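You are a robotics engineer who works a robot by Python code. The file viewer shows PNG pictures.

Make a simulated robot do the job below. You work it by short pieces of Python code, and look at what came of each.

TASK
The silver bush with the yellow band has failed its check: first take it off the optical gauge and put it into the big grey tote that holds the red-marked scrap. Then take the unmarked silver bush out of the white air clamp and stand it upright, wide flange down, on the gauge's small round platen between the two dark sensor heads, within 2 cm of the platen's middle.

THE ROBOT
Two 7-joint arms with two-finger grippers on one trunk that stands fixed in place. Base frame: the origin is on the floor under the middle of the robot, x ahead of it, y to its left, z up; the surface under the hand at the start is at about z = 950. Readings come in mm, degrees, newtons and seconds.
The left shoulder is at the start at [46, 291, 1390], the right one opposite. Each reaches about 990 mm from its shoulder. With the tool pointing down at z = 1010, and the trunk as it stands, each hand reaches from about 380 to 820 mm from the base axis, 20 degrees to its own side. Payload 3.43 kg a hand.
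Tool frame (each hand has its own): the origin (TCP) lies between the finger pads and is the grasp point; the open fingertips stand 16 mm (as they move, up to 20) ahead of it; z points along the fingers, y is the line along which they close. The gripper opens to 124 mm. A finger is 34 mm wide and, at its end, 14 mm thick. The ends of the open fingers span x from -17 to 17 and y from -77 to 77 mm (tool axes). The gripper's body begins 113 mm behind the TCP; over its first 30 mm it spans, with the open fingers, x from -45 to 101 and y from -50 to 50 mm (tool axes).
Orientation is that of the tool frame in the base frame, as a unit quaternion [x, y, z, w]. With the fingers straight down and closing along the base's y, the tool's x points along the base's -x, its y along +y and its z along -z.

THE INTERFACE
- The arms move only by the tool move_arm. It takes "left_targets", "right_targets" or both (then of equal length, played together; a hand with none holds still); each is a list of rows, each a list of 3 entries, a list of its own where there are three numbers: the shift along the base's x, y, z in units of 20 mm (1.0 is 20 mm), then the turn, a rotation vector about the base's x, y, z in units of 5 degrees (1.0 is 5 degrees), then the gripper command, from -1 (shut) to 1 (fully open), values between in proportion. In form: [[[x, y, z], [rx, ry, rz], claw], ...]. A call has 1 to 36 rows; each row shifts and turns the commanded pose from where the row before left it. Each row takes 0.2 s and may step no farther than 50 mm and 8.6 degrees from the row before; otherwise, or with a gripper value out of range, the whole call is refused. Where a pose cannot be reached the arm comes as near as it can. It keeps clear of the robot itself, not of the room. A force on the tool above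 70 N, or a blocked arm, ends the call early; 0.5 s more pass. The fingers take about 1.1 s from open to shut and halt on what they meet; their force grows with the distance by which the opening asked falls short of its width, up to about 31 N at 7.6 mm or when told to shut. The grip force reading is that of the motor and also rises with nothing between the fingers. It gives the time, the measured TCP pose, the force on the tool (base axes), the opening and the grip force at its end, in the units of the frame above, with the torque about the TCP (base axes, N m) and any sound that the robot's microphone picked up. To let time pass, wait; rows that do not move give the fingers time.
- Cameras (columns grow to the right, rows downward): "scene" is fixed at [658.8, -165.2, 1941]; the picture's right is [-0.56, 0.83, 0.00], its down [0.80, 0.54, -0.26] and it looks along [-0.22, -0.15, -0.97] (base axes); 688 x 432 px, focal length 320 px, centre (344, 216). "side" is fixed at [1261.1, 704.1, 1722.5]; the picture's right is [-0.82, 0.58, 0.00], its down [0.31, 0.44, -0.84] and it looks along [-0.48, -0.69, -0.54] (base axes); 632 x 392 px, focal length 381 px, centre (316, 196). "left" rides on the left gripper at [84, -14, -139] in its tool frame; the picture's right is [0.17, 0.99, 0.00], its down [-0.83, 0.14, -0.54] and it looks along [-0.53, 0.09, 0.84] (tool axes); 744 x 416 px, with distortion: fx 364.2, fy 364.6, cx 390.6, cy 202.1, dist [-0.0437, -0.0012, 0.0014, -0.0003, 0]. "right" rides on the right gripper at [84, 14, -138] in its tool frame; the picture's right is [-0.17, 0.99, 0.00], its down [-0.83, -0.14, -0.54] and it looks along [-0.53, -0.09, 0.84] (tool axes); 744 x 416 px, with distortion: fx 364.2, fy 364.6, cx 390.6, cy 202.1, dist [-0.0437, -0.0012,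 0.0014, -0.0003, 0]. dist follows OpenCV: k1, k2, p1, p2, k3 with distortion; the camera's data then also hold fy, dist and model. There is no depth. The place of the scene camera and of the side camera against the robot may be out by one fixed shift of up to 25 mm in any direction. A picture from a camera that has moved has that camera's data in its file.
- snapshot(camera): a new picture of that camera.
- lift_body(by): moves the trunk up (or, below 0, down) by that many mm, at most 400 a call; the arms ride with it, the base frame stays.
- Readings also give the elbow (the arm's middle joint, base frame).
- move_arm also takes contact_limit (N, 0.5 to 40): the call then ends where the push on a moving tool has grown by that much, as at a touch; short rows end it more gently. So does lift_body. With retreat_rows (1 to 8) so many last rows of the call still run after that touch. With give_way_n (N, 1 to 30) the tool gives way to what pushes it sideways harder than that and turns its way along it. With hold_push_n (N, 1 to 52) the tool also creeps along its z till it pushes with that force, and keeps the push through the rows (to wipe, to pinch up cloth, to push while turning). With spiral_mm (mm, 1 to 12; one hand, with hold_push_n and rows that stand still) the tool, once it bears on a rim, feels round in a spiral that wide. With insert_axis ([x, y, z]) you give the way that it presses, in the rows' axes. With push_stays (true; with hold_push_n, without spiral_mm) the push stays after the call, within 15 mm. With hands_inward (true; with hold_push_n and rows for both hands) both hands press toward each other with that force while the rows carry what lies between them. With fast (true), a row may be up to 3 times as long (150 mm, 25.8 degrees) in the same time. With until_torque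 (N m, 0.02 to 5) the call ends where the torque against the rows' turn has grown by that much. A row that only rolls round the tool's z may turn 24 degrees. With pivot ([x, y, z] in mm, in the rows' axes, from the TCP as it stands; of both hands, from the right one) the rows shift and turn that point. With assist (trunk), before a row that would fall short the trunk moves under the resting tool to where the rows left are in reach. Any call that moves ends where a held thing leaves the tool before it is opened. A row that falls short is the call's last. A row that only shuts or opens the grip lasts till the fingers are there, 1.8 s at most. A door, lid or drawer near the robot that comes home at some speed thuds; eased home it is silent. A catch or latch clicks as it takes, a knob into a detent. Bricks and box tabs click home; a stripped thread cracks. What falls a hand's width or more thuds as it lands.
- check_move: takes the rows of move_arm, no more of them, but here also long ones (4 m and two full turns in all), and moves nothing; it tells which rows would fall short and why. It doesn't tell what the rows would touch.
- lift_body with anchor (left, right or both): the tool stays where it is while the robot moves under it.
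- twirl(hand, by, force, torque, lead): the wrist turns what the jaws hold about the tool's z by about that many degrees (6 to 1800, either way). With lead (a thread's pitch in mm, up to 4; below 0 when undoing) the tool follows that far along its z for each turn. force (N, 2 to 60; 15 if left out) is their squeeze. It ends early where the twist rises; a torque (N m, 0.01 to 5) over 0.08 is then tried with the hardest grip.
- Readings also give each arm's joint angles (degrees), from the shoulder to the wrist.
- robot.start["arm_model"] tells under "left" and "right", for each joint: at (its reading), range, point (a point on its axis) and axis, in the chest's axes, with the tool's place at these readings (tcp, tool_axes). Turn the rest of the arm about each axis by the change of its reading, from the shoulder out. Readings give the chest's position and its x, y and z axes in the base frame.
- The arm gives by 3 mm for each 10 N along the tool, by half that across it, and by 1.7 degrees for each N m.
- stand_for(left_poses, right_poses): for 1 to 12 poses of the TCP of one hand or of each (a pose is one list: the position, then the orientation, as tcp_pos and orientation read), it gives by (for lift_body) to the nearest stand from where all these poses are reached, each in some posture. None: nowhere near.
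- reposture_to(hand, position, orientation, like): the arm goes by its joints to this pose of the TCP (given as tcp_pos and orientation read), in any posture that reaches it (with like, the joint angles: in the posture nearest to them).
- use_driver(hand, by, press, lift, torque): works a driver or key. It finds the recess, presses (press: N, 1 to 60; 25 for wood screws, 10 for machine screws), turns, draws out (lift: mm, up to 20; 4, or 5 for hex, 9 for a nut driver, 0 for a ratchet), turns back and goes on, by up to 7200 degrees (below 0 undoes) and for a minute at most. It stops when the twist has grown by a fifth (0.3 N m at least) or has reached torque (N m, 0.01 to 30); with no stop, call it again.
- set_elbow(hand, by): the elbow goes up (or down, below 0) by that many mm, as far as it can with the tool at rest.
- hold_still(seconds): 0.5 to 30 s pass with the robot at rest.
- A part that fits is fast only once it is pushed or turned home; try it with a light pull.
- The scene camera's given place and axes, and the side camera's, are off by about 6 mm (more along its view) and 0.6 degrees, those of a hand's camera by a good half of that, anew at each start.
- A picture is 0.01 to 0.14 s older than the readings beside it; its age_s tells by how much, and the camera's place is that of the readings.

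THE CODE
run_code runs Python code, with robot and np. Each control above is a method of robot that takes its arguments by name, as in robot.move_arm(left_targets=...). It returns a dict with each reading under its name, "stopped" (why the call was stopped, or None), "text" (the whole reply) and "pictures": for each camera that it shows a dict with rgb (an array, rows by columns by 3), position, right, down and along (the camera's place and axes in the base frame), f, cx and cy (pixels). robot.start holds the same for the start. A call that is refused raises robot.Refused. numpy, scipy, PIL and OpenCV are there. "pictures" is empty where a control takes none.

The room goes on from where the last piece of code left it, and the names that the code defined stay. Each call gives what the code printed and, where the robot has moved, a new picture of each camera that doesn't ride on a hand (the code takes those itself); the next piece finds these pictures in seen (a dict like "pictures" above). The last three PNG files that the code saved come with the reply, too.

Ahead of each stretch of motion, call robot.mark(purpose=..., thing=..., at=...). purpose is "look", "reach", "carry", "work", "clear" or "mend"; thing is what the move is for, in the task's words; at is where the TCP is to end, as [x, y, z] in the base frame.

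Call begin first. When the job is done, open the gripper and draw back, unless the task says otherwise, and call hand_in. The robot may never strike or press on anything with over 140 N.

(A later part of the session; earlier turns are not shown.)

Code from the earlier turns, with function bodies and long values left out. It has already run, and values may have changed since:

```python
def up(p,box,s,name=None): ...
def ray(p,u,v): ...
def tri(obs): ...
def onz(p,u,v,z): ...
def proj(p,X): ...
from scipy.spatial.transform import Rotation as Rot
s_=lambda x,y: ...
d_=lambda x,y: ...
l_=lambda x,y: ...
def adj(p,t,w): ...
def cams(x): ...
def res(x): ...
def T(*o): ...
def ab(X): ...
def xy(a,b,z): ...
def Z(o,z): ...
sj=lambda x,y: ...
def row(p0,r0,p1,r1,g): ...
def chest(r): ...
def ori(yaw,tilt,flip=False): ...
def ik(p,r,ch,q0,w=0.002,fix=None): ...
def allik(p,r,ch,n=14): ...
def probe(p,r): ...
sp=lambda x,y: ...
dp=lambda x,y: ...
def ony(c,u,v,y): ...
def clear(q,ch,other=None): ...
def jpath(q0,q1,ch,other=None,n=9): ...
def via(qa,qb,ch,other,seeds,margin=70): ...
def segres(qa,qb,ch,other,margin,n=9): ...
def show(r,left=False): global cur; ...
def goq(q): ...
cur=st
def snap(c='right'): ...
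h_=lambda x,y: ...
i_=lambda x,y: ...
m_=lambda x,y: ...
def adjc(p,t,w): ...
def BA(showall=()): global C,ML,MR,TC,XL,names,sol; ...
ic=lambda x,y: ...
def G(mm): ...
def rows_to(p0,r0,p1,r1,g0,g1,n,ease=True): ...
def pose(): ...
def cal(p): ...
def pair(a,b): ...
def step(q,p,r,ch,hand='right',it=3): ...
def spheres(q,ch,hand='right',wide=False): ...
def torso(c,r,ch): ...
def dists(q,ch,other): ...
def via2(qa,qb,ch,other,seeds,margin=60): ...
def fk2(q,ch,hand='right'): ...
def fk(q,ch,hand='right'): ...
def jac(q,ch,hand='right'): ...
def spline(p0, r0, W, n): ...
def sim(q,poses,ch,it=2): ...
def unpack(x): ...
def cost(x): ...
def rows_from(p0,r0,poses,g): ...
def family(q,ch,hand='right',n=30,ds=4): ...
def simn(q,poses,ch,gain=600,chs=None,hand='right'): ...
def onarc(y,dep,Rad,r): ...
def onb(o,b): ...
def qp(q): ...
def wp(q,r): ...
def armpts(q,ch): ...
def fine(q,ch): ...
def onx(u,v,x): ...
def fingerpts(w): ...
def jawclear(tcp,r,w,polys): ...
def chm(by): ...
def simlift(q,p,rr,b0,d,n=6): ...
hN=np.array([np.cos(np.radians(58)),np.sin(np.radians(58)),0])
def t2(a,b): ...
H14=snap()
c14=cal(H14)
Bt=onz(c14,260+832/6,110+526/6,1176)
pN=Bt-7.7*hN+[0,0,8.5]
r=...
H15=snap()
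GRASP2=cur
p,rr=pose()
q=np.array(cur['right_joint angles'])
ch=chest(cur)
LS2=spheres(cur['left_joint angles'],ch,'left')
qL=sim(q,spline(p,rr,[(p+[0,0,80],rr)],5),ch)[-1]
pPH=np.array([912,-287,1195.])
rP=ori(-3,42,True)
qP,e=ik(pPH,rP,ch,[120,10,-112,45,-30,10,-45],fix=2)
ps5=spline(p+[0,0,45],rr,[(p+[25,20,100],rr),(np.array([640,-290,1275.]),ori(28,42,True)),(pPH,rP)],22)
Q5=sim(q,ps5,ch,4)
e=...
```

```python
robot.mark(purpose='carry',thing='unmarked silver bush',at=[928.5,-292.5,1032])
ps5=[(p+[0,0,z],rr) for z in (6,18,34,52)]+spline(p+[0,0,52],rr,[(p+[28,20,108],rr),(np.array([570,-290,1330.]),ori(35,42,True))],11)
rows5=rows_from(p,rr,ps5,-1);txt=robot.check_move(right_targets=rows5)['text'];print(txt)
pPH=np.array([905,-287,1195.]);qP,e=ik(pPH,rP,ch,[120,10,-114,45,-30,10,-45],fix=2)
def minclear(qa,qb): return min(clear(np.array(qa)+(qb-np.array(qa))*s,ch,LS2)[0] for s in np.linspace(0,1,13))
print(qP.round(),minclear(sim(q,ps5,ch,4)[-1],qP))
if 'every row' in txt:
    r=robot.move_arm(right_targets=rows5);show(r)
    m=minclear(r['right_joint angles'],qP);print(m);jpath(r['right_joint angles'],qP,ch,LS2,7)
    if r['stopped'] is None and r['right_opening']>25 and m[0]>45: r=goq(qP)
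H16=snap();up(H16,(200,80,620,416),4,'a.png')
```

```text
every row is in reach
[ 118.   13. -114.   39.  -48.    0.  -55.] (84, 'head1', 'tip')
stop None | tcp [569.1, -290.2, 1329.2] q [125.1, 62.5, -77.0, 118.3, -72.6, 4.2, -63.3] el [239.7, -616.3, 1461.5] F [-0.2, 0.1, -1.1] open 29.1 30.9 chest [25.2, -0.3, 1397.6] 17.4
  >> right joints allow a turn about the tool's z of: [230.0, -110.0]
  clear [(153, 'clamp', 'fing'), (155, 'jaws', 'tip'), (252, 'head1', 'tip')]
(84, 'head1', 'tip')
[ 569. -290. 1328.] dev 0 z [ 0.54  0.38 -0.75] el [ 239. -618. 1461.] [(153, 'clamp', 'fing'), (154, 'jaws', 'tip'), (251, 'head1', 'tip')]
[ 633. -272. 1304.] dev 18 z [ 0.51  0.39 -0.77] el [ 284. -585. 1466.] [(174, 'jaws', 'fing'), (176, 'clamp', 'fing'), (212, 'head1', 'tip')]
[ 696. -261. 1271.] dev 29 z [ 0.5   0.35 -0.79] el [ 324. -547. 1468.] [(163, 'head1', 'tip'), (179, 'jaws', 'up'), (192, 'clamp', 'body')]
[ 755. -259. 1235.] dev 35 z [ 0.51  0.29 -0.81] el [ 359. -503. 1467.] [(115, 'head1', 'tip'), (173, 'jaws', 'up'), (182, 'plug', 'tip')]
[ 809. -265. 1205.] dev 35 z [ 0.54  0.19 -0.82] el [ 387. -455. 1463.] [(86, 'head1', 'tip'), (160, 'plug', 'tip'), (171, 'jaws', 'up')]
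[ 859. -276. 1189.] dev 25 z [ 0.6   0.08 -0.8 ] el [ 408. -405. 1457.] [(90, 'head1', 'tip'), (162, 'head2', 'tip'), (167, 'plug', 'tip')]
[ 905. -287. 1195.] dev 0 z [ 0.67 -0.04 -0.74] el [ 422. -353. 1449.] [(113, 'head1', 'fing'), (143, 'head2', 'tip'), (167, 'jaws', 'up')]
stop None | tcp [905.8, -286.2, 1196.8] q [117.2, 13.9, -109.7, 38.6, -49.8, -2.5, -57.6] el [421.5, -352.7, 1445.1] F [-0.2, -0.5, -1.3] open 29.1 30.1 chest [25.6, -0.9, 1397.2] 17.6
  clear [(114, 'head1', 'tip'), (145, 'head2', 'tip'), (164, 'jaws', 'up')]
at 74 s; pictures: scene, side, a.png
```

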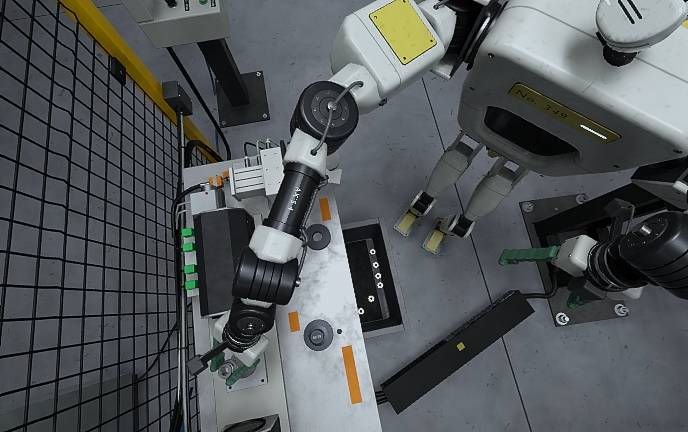

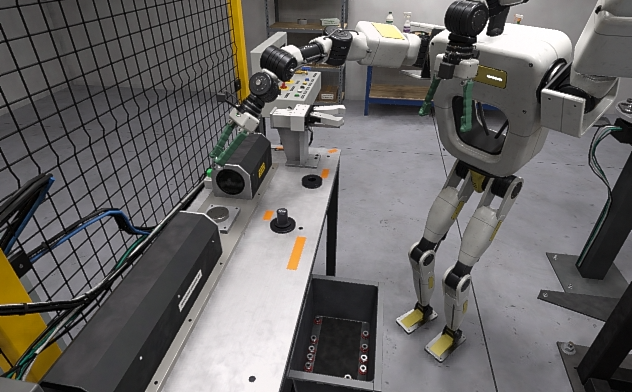

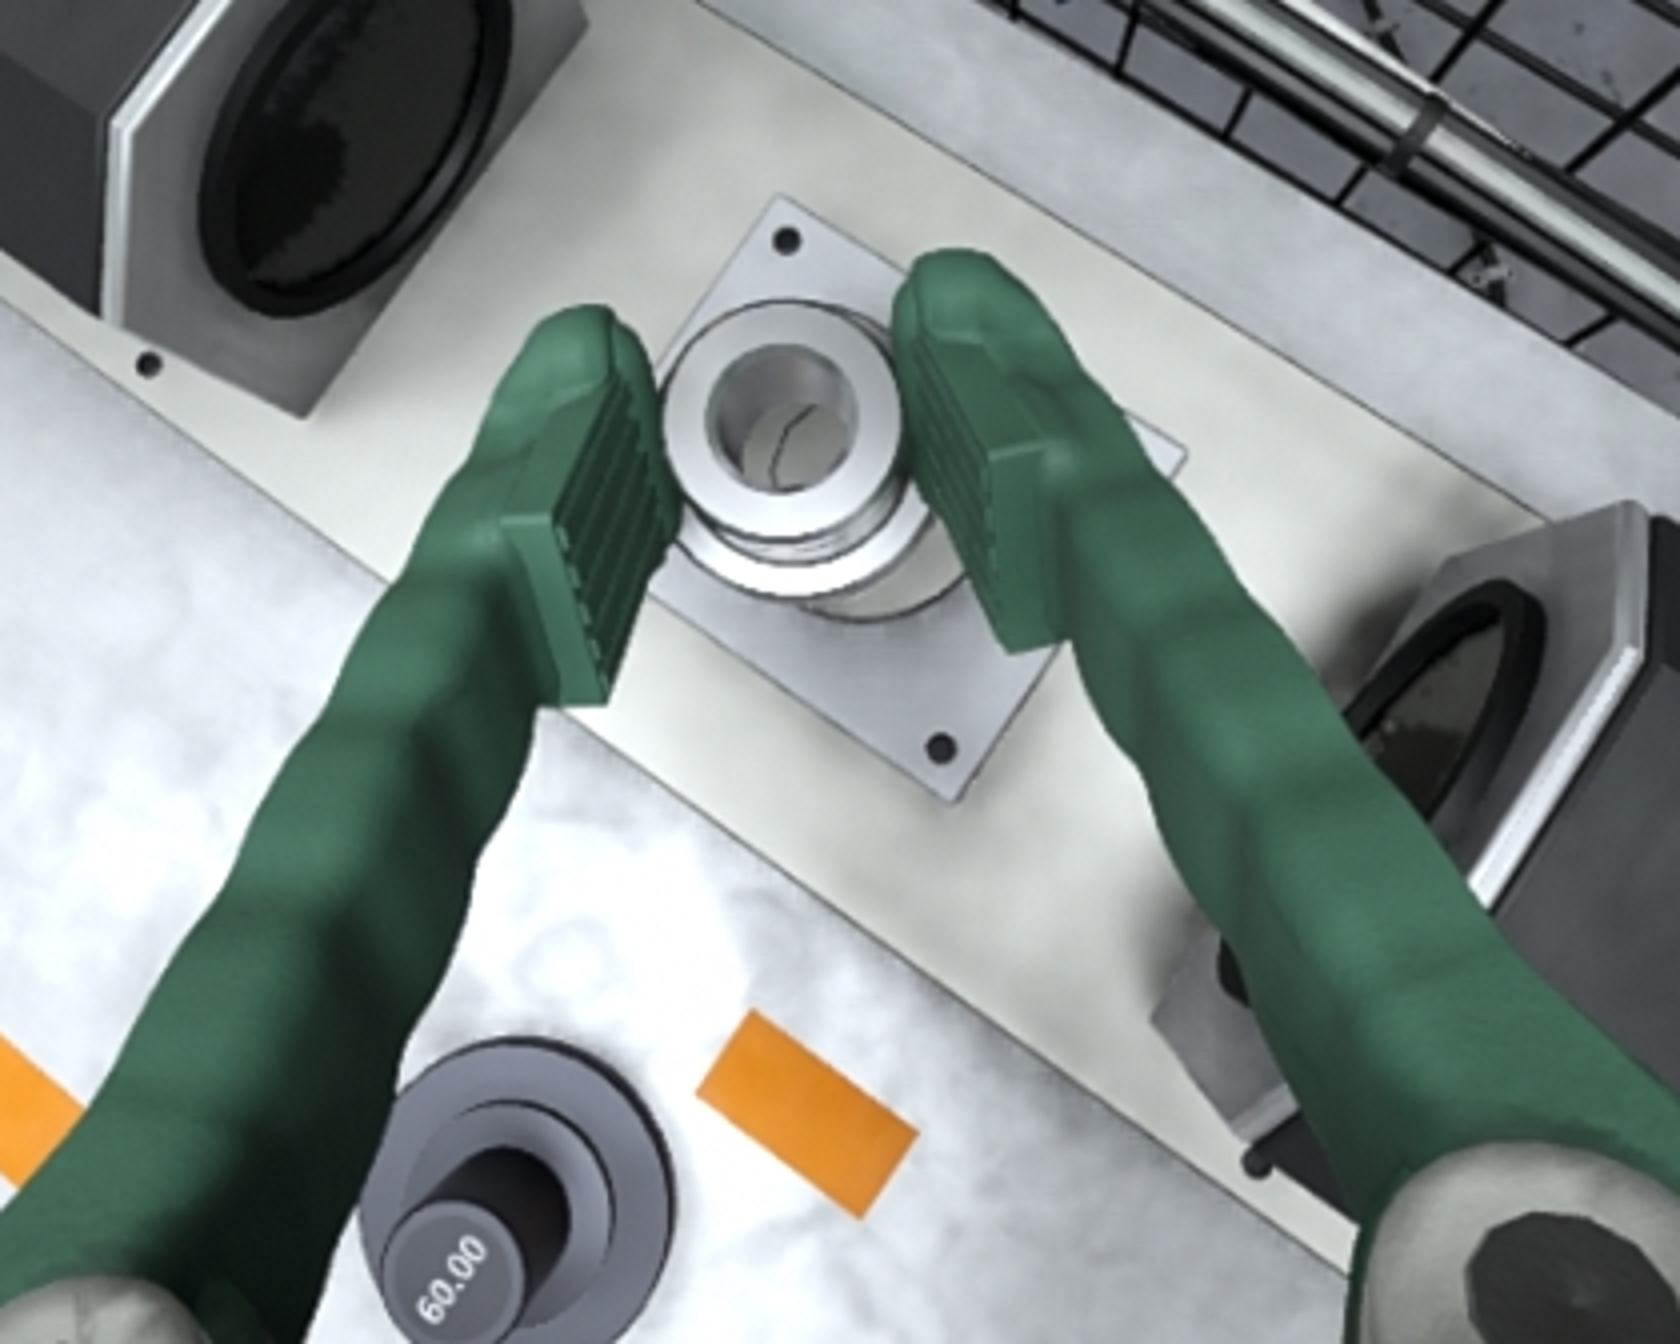

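```python
r=robot.lift_body(by=-62);show(r,True)
p,rr=pose();q=np.array(cur['right_joint angles']);ch=chest(cur)
rG=Rot.from_quat(GRASP2['right_orientation']);rF=Rot.from_euler('z',-61,degrees=True)*rG
off=Rot.from_euler('z',-61,degrees=True).apply(onz(cal(H15),200+783/4,80+419/4,1176.5)-GRASP2['right_tcp_pos']);print(off)
pF=np.array([938.6-off[0],-292.9-off[1],1032.]);print(pF)
ps6=spline(p,rr,[(pF+[-4,1,45],rF),(pF+[0,0,12],rF)],7);Q6=sim(q,ps6+[(pF,rF)],ch,4);print(Q6[-1].round(),clear(Q6[-1],ch),fine(Q6[-1],ch))
rows6=rows_from(p,rr,ps6,-1);txt=robot.check_move(right_targets=rows6+[[[0,0,-1],[0,0,0],-1]])['text'];print(txt)
if 'every row' in txt and fine(Q6[-1],ch)[0]>30:
    r=robot.move_arm(right_targets=rows6);show(r);print(r['right_orientation'],rF.as_quat())
H17=snap();up(H17,(200,80,620,416),4,'a.png')
```

```text
stop None | tcp [904.1, -287.1, 1136.9] q [121.8, 20.8, -92.3, 49.0, -57.2, -16.5, -62.9] el [441.3, -400.5, 1361.0] F [-0.5, -0.6, -1.9] open 29.1 30.8 chest [52.7, -0.1, 1329.3] 25.3
  left [414.1, 122.6, 1276.8] [167.4, 21.6, -102.2, 117.1, -73.2, 44.3, -172.7] [302.0, 402.6, 1608.1] [-0.3, -0.7, 0.6]
  clear [(73, 'head1', 'fing'), (79, 'jaws', 'up'), (84, 'clamp', 'up')]
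[ 8.15755716 -1.30929797 -8.4       ]
[ 930.44244284 -291.59070203 1032.        ]
[113.  15. -96.  36. -45. -12. -70.] [(19, 'head1', 'body'), (34, 'clamp', 'up'), (36, 'jaws', 'up')] (38, 'clamp')
every row is in reach
stop None | tcp [932.1, -292.6, 1041.5] q [113.6, 15.6, -95.4, 36.3, -46.0, -12.9, -69.8] el [450.9, -360.3, 1306.2] F [-0.3, 0.3, -0.1] open 29.1 30.9 chest [52.3, 0.4, 1329.9] 25.4
  >> right joints allow a turn about the tool's z of: [360.0, -140.0]
  clear [(25, 'head1', 'body'), (38, 'clamp', 'up'), (42, 'jaws', 'up')]
[0.932, -0.021, 0.361, 0.01] [ 0.9331008  -0.02160118  0.35884134  0.009443  ]
at 77 s; pictures: scene, side, a.png
```

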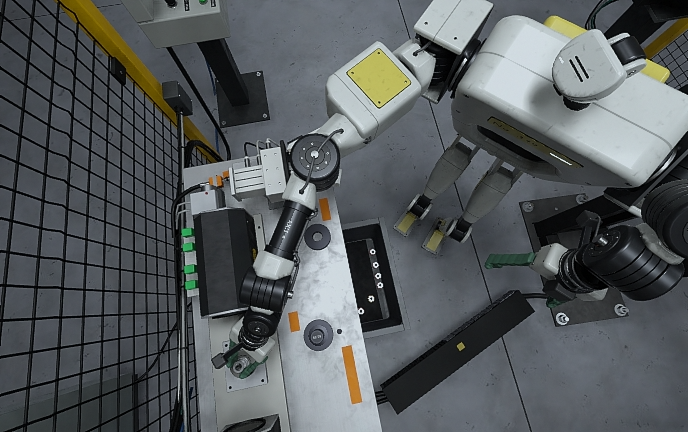

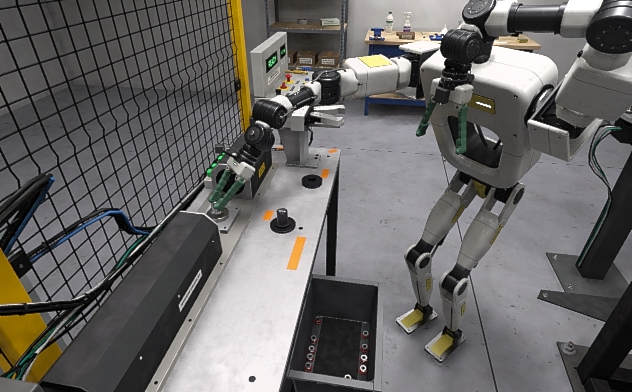

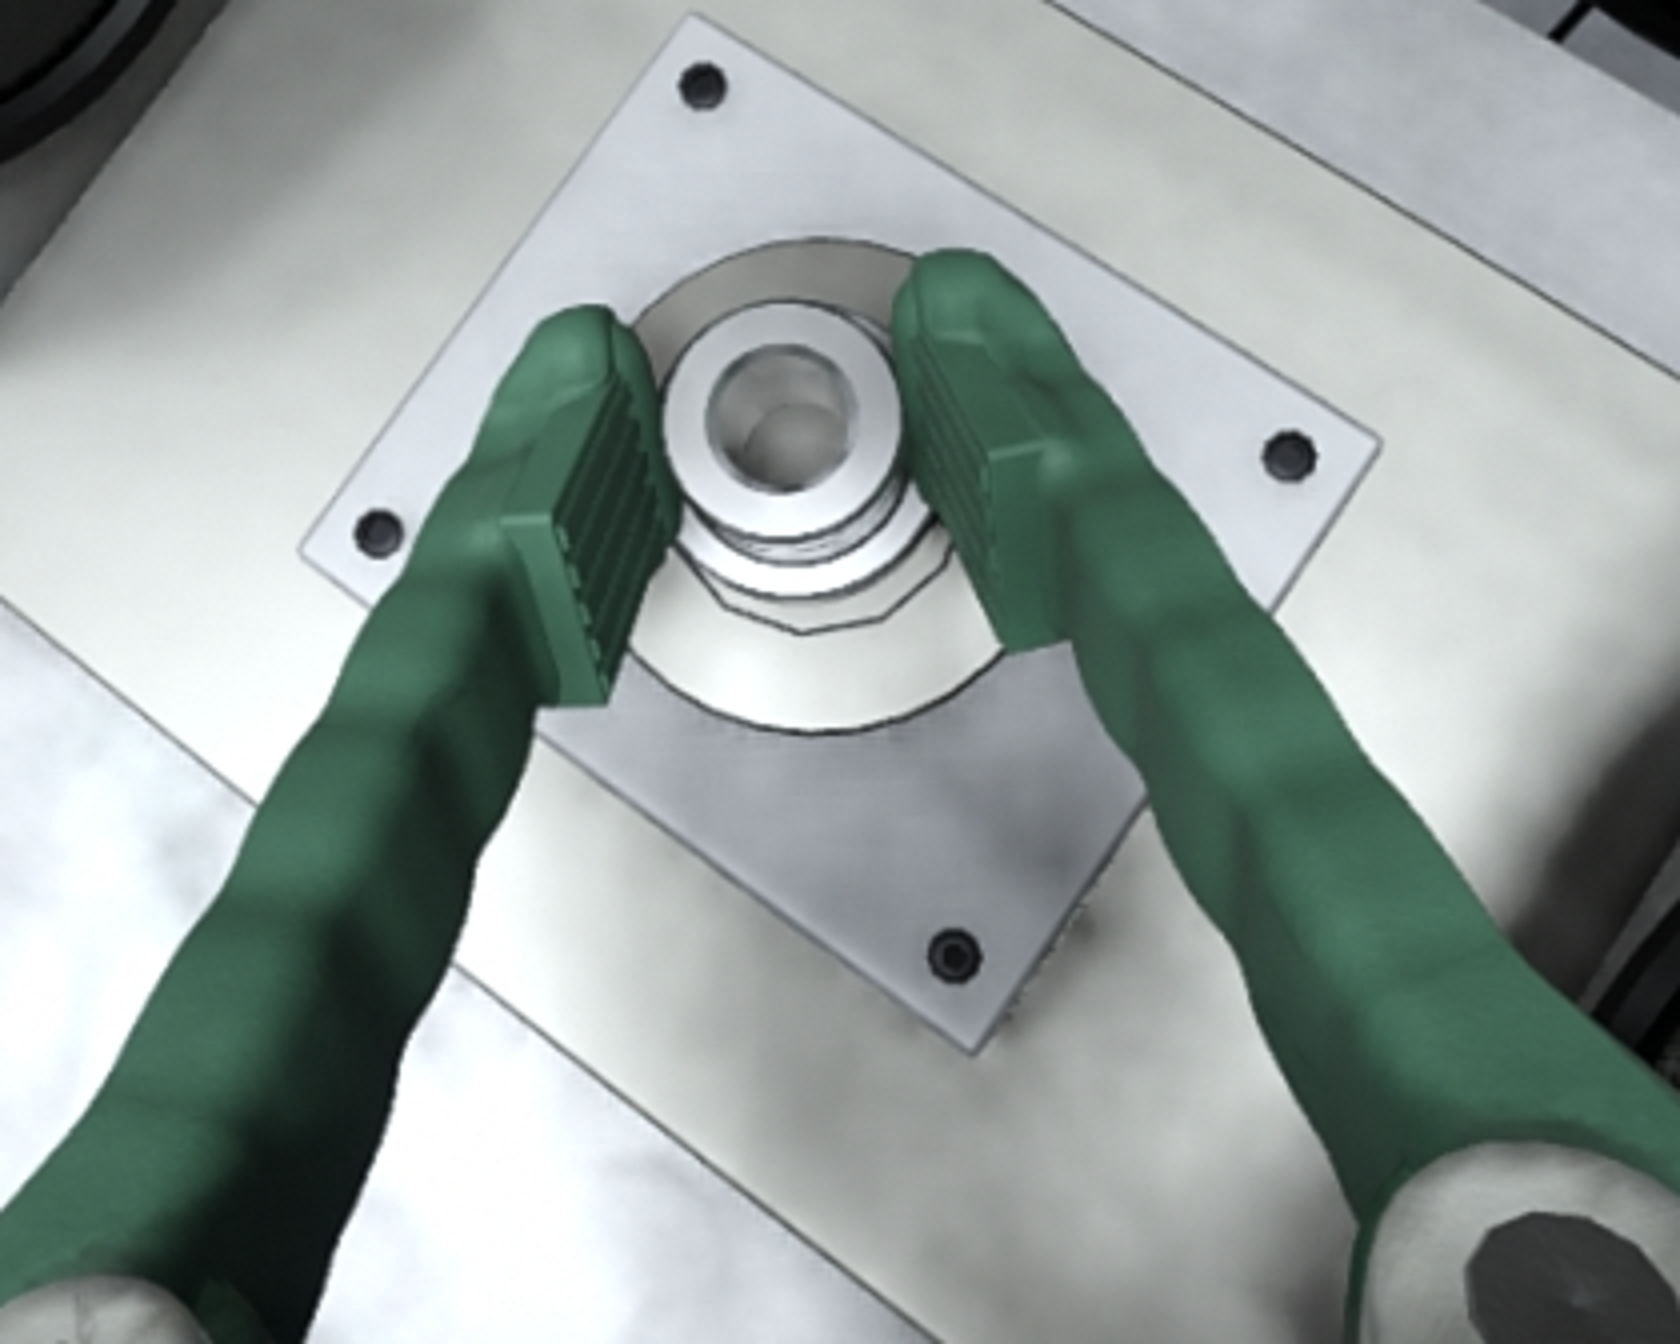

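```python
rows=[[[-1.2/20,-.4/20,-3/20],[0,0,0],-1],[[-.8/20,0,-3/20],[0,0,0],-1]]+[[[0,0,-2/20],[0,0,0],-1]]*5
r=robot.move_arm(right_targets=rows,contact_limit=3);show(r)
if r['stopped'] is not None and r['right_tcp_pos'][2]<1036:
    p,rr=pose()
    robot.mark(purpose='clear',thing='unmarked silver bush',at=[float(v) for v in p+[-85,45,175]])
    r=robot.move_arm(right_targets=[[[0,0,0],[0,0,0],G(54)]]);show(r)
    ps7=spline(p,rr,[(p+[-3,1,45],rr),(p+[-85,45,175],rr)],9)
    Q7=sim(np.array(cur['right_joint angles']),ps7,ch,4);m=min(clear(q_,ch)[0] for q_ in Q7);print(m,Q7[-1].round())
    rows7=rows_from(p,rr,ps7,[G(w) for w in (54,58,66,78,92,108,124,124,124)])
    txt=robot.check_move(right_targets=rows7)['text'];print(txt)
    if m[0]>15 and 'every row' in txt:
        r=robot.move_arm(right_targets=rows7);show(r,True)
H18=snap();up(H18,(0,0,744,416),2,'a.png');up(snap('side'),(180,170,260,250),10,'b.png');up(snap('scene'),(210,110,420,400),4,'c.png')
```

```text
stop stopped in row 5 (right hand): the force on the tool changed by as much as was asked; the commanded pose now lies on the row's line, as far along as the tool got | tcp [929.3, -292.1, 1033.7] q [113.0, 16.0, -95.5, 37.0, -45.4, -13.3, -69.7] el [450.2, -369.7, 1302.7] F [0.2, 1.8, -0.8] open 29.1 30.3 chest [51.9, 0.4, 1329.9] 25.4
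  >> right joints allow a turn about the tool's z of: [360.0, -140.0]
  >> stopped in row 5 (right hand): the force on the tool changed by as much as was asked; the commanded pose now lies on the row's line, as far along as the tool got
  clear [(19, 'head1', 'body'), (34, 'clamp', 'up'), (38, 'jaws', 'up')]
stop None | tcp [929.3, -292.2, 1033.7] q [113.0, 16.0, -95.5, 37.0, -45.4, -13.3, -69.7] el [450.2, -369.7, 1302.7] F [0.6, 0.9, -0.2] open 54.1 0.0 chest [52.0, 0.4, 1330.0] 25.4
  >> right joints allow a turn about the tool's z of: [360.0, -140.0]
  clear [(19, 'head1', 'body'), (34, 'clamp', 'up'), (38, 'jaws', 'up')]
(28, 'head1', 'body') [128.  24. -87.  67. -70. -22. -50.]
every row is in reach
stop None | tcp [842.2, -246.1, 1209.2] q [127.3, 24.4, -86.7, 66.8, -70.8, -22.7, -50.0] el [426.1, -421.0, 1397.9] F [0.1, 0.3, -0.8] open 124.0 0.0 chest [51.8, 0.4, 1329.9] 25.4
  left [413.4, 123.4, 1276.6] [167.3, 21.6, -102.2, 117.1, -73.1, 44.3, -172.6] [301.7, 401.1, 1606.1] [-0.5, 0.0, 0.2]
  >> right joints allow a turn about the tool's z of: [230.0, -150.0]
  clear [(104, 'jaws', 'up'), (112, 'head1', 'tip'), (119, 'clamp', 'up')]
at 82 s; pictures: scene, side, a.png, b.png, c.png
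```

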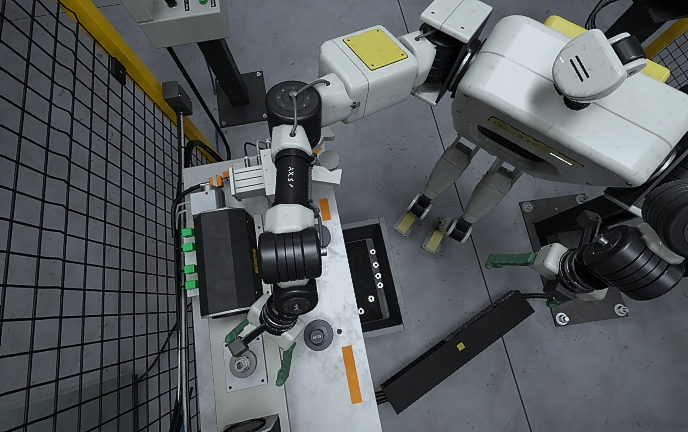

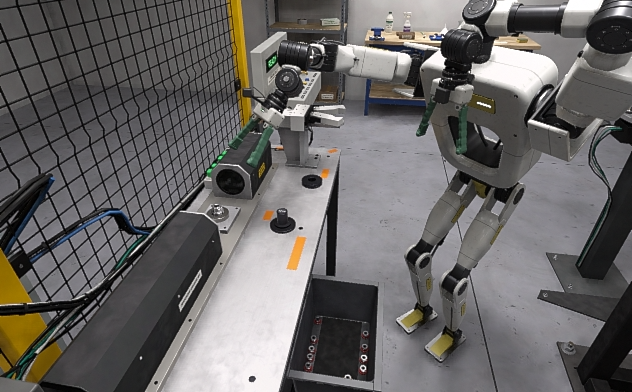

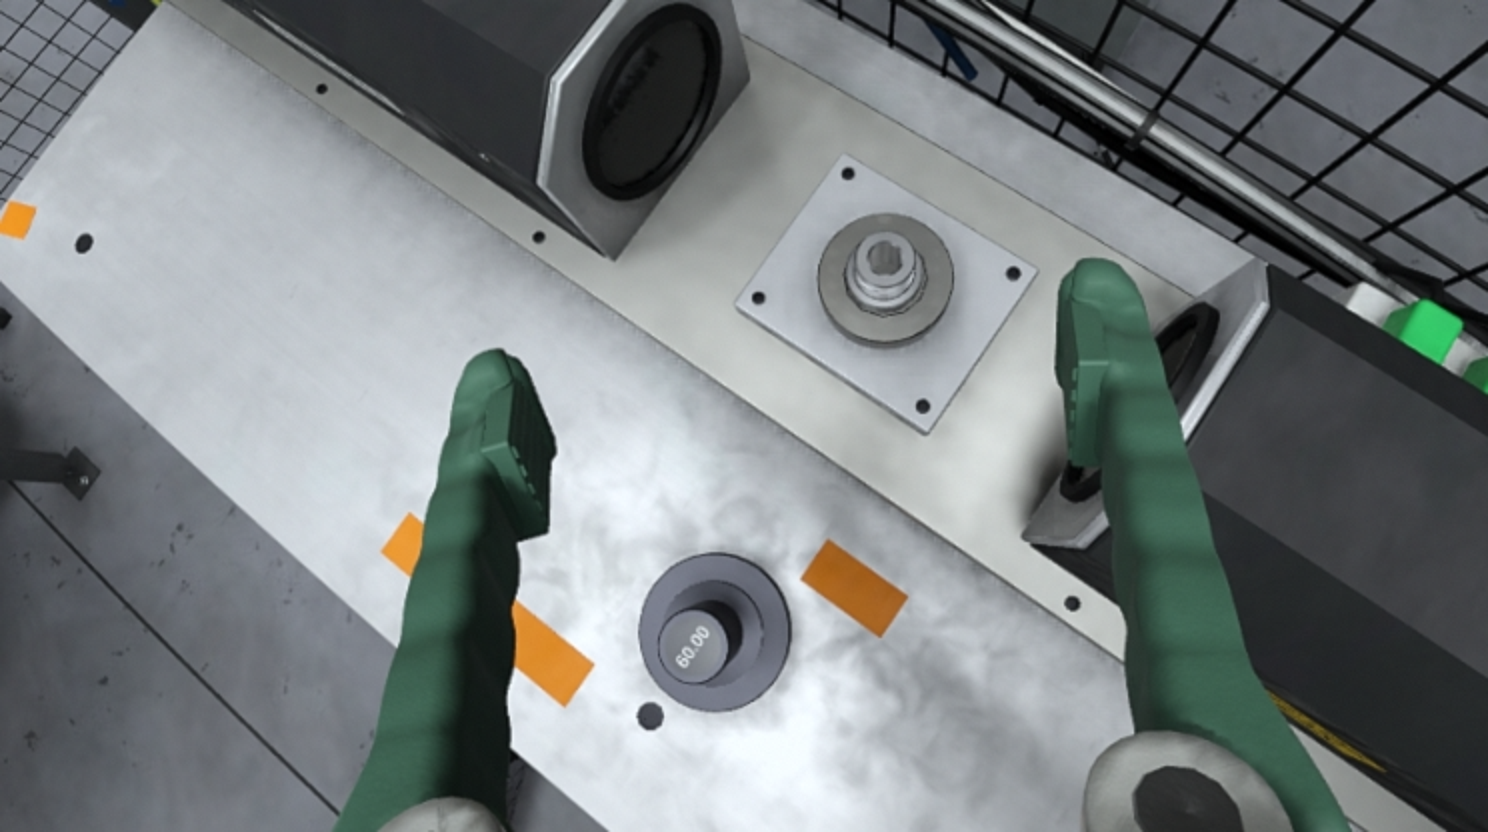

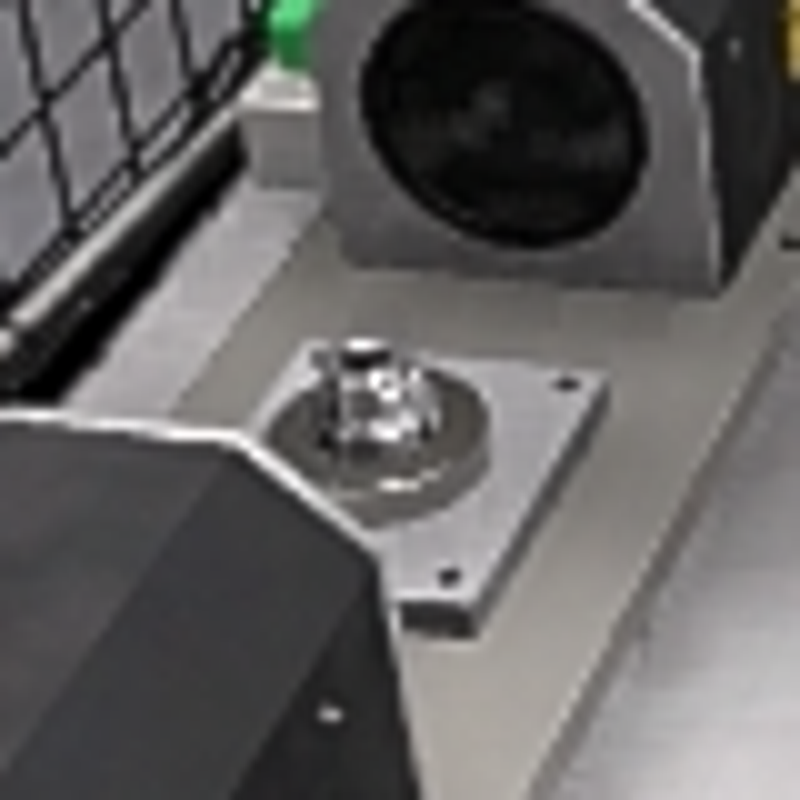

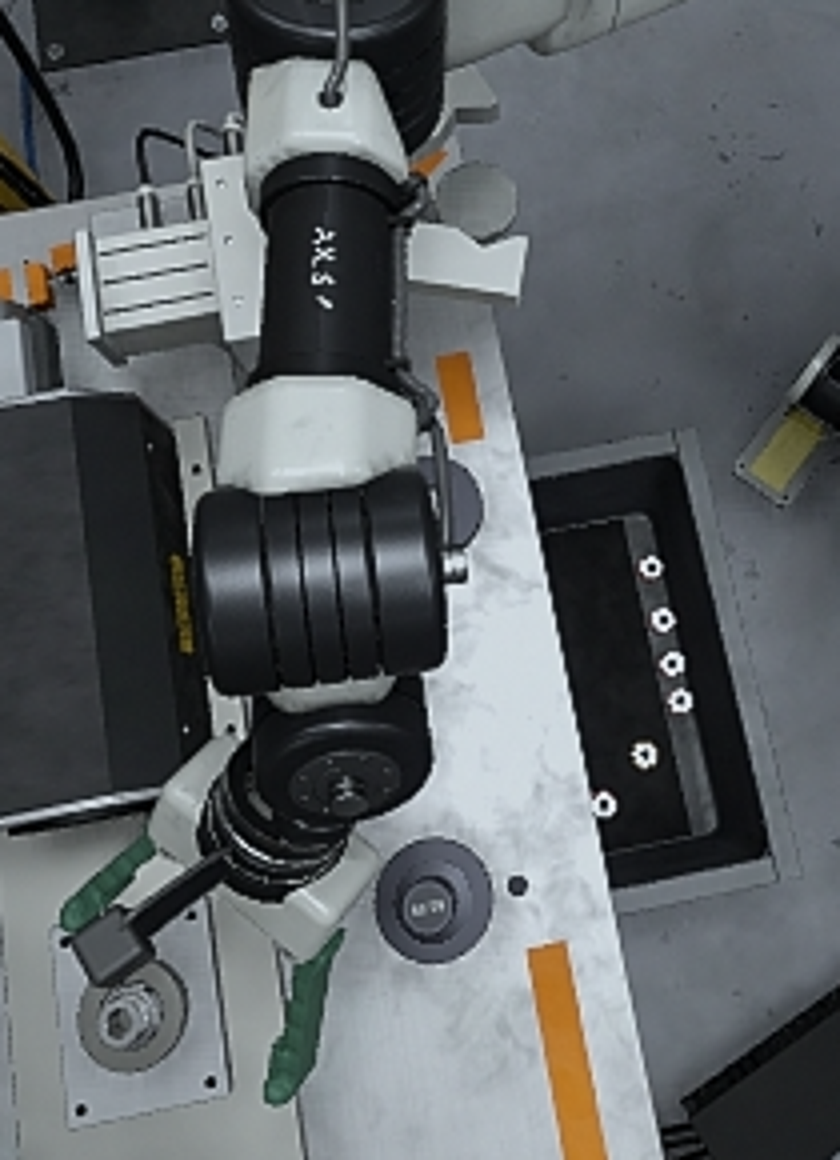

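```python
c18=cal(H18);a=onz(c18,884.5/2,258/2,1024.5);b=onz(c18,886/2,278/2,996.5);print(a,b,np.linalg.norm((a-b)[:2]).round(1))
up(H18,(395,90,495,190),9,'a.png')
```

```text
[ 938.8 -293.6 1024.5] [ 937.8 -295.1  996.5] 1.8
at 82 s; pictures: a.png
```

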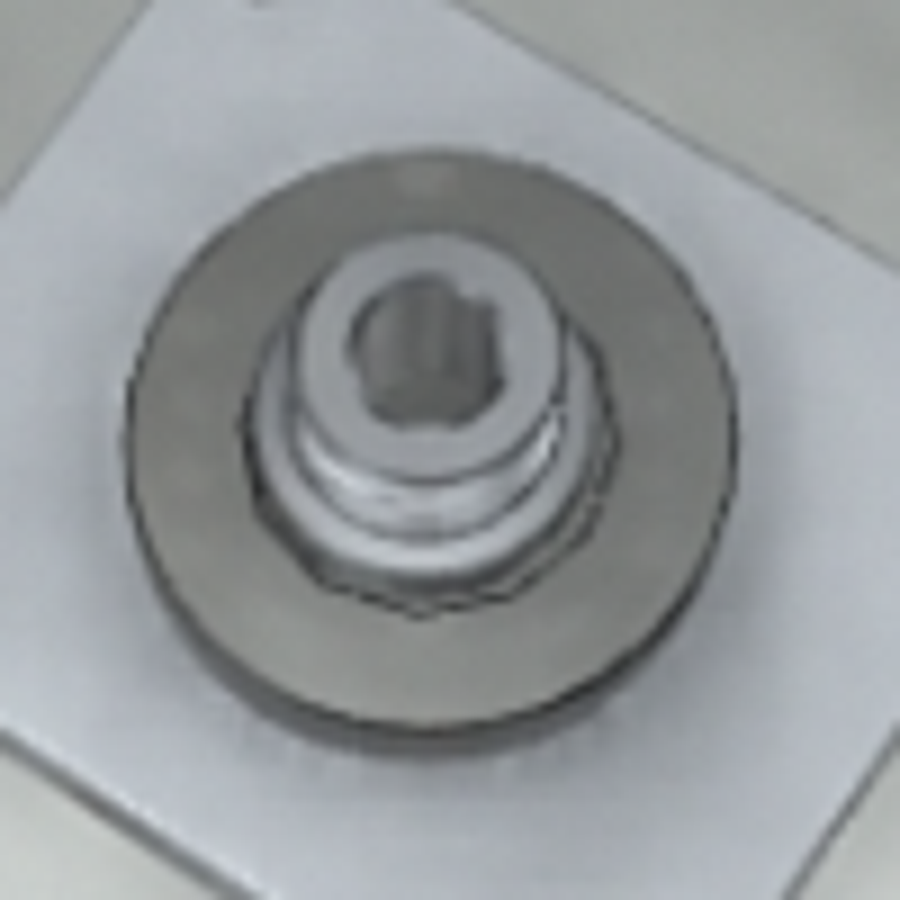

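Request:
hand_in()

```text
Handed in.
```

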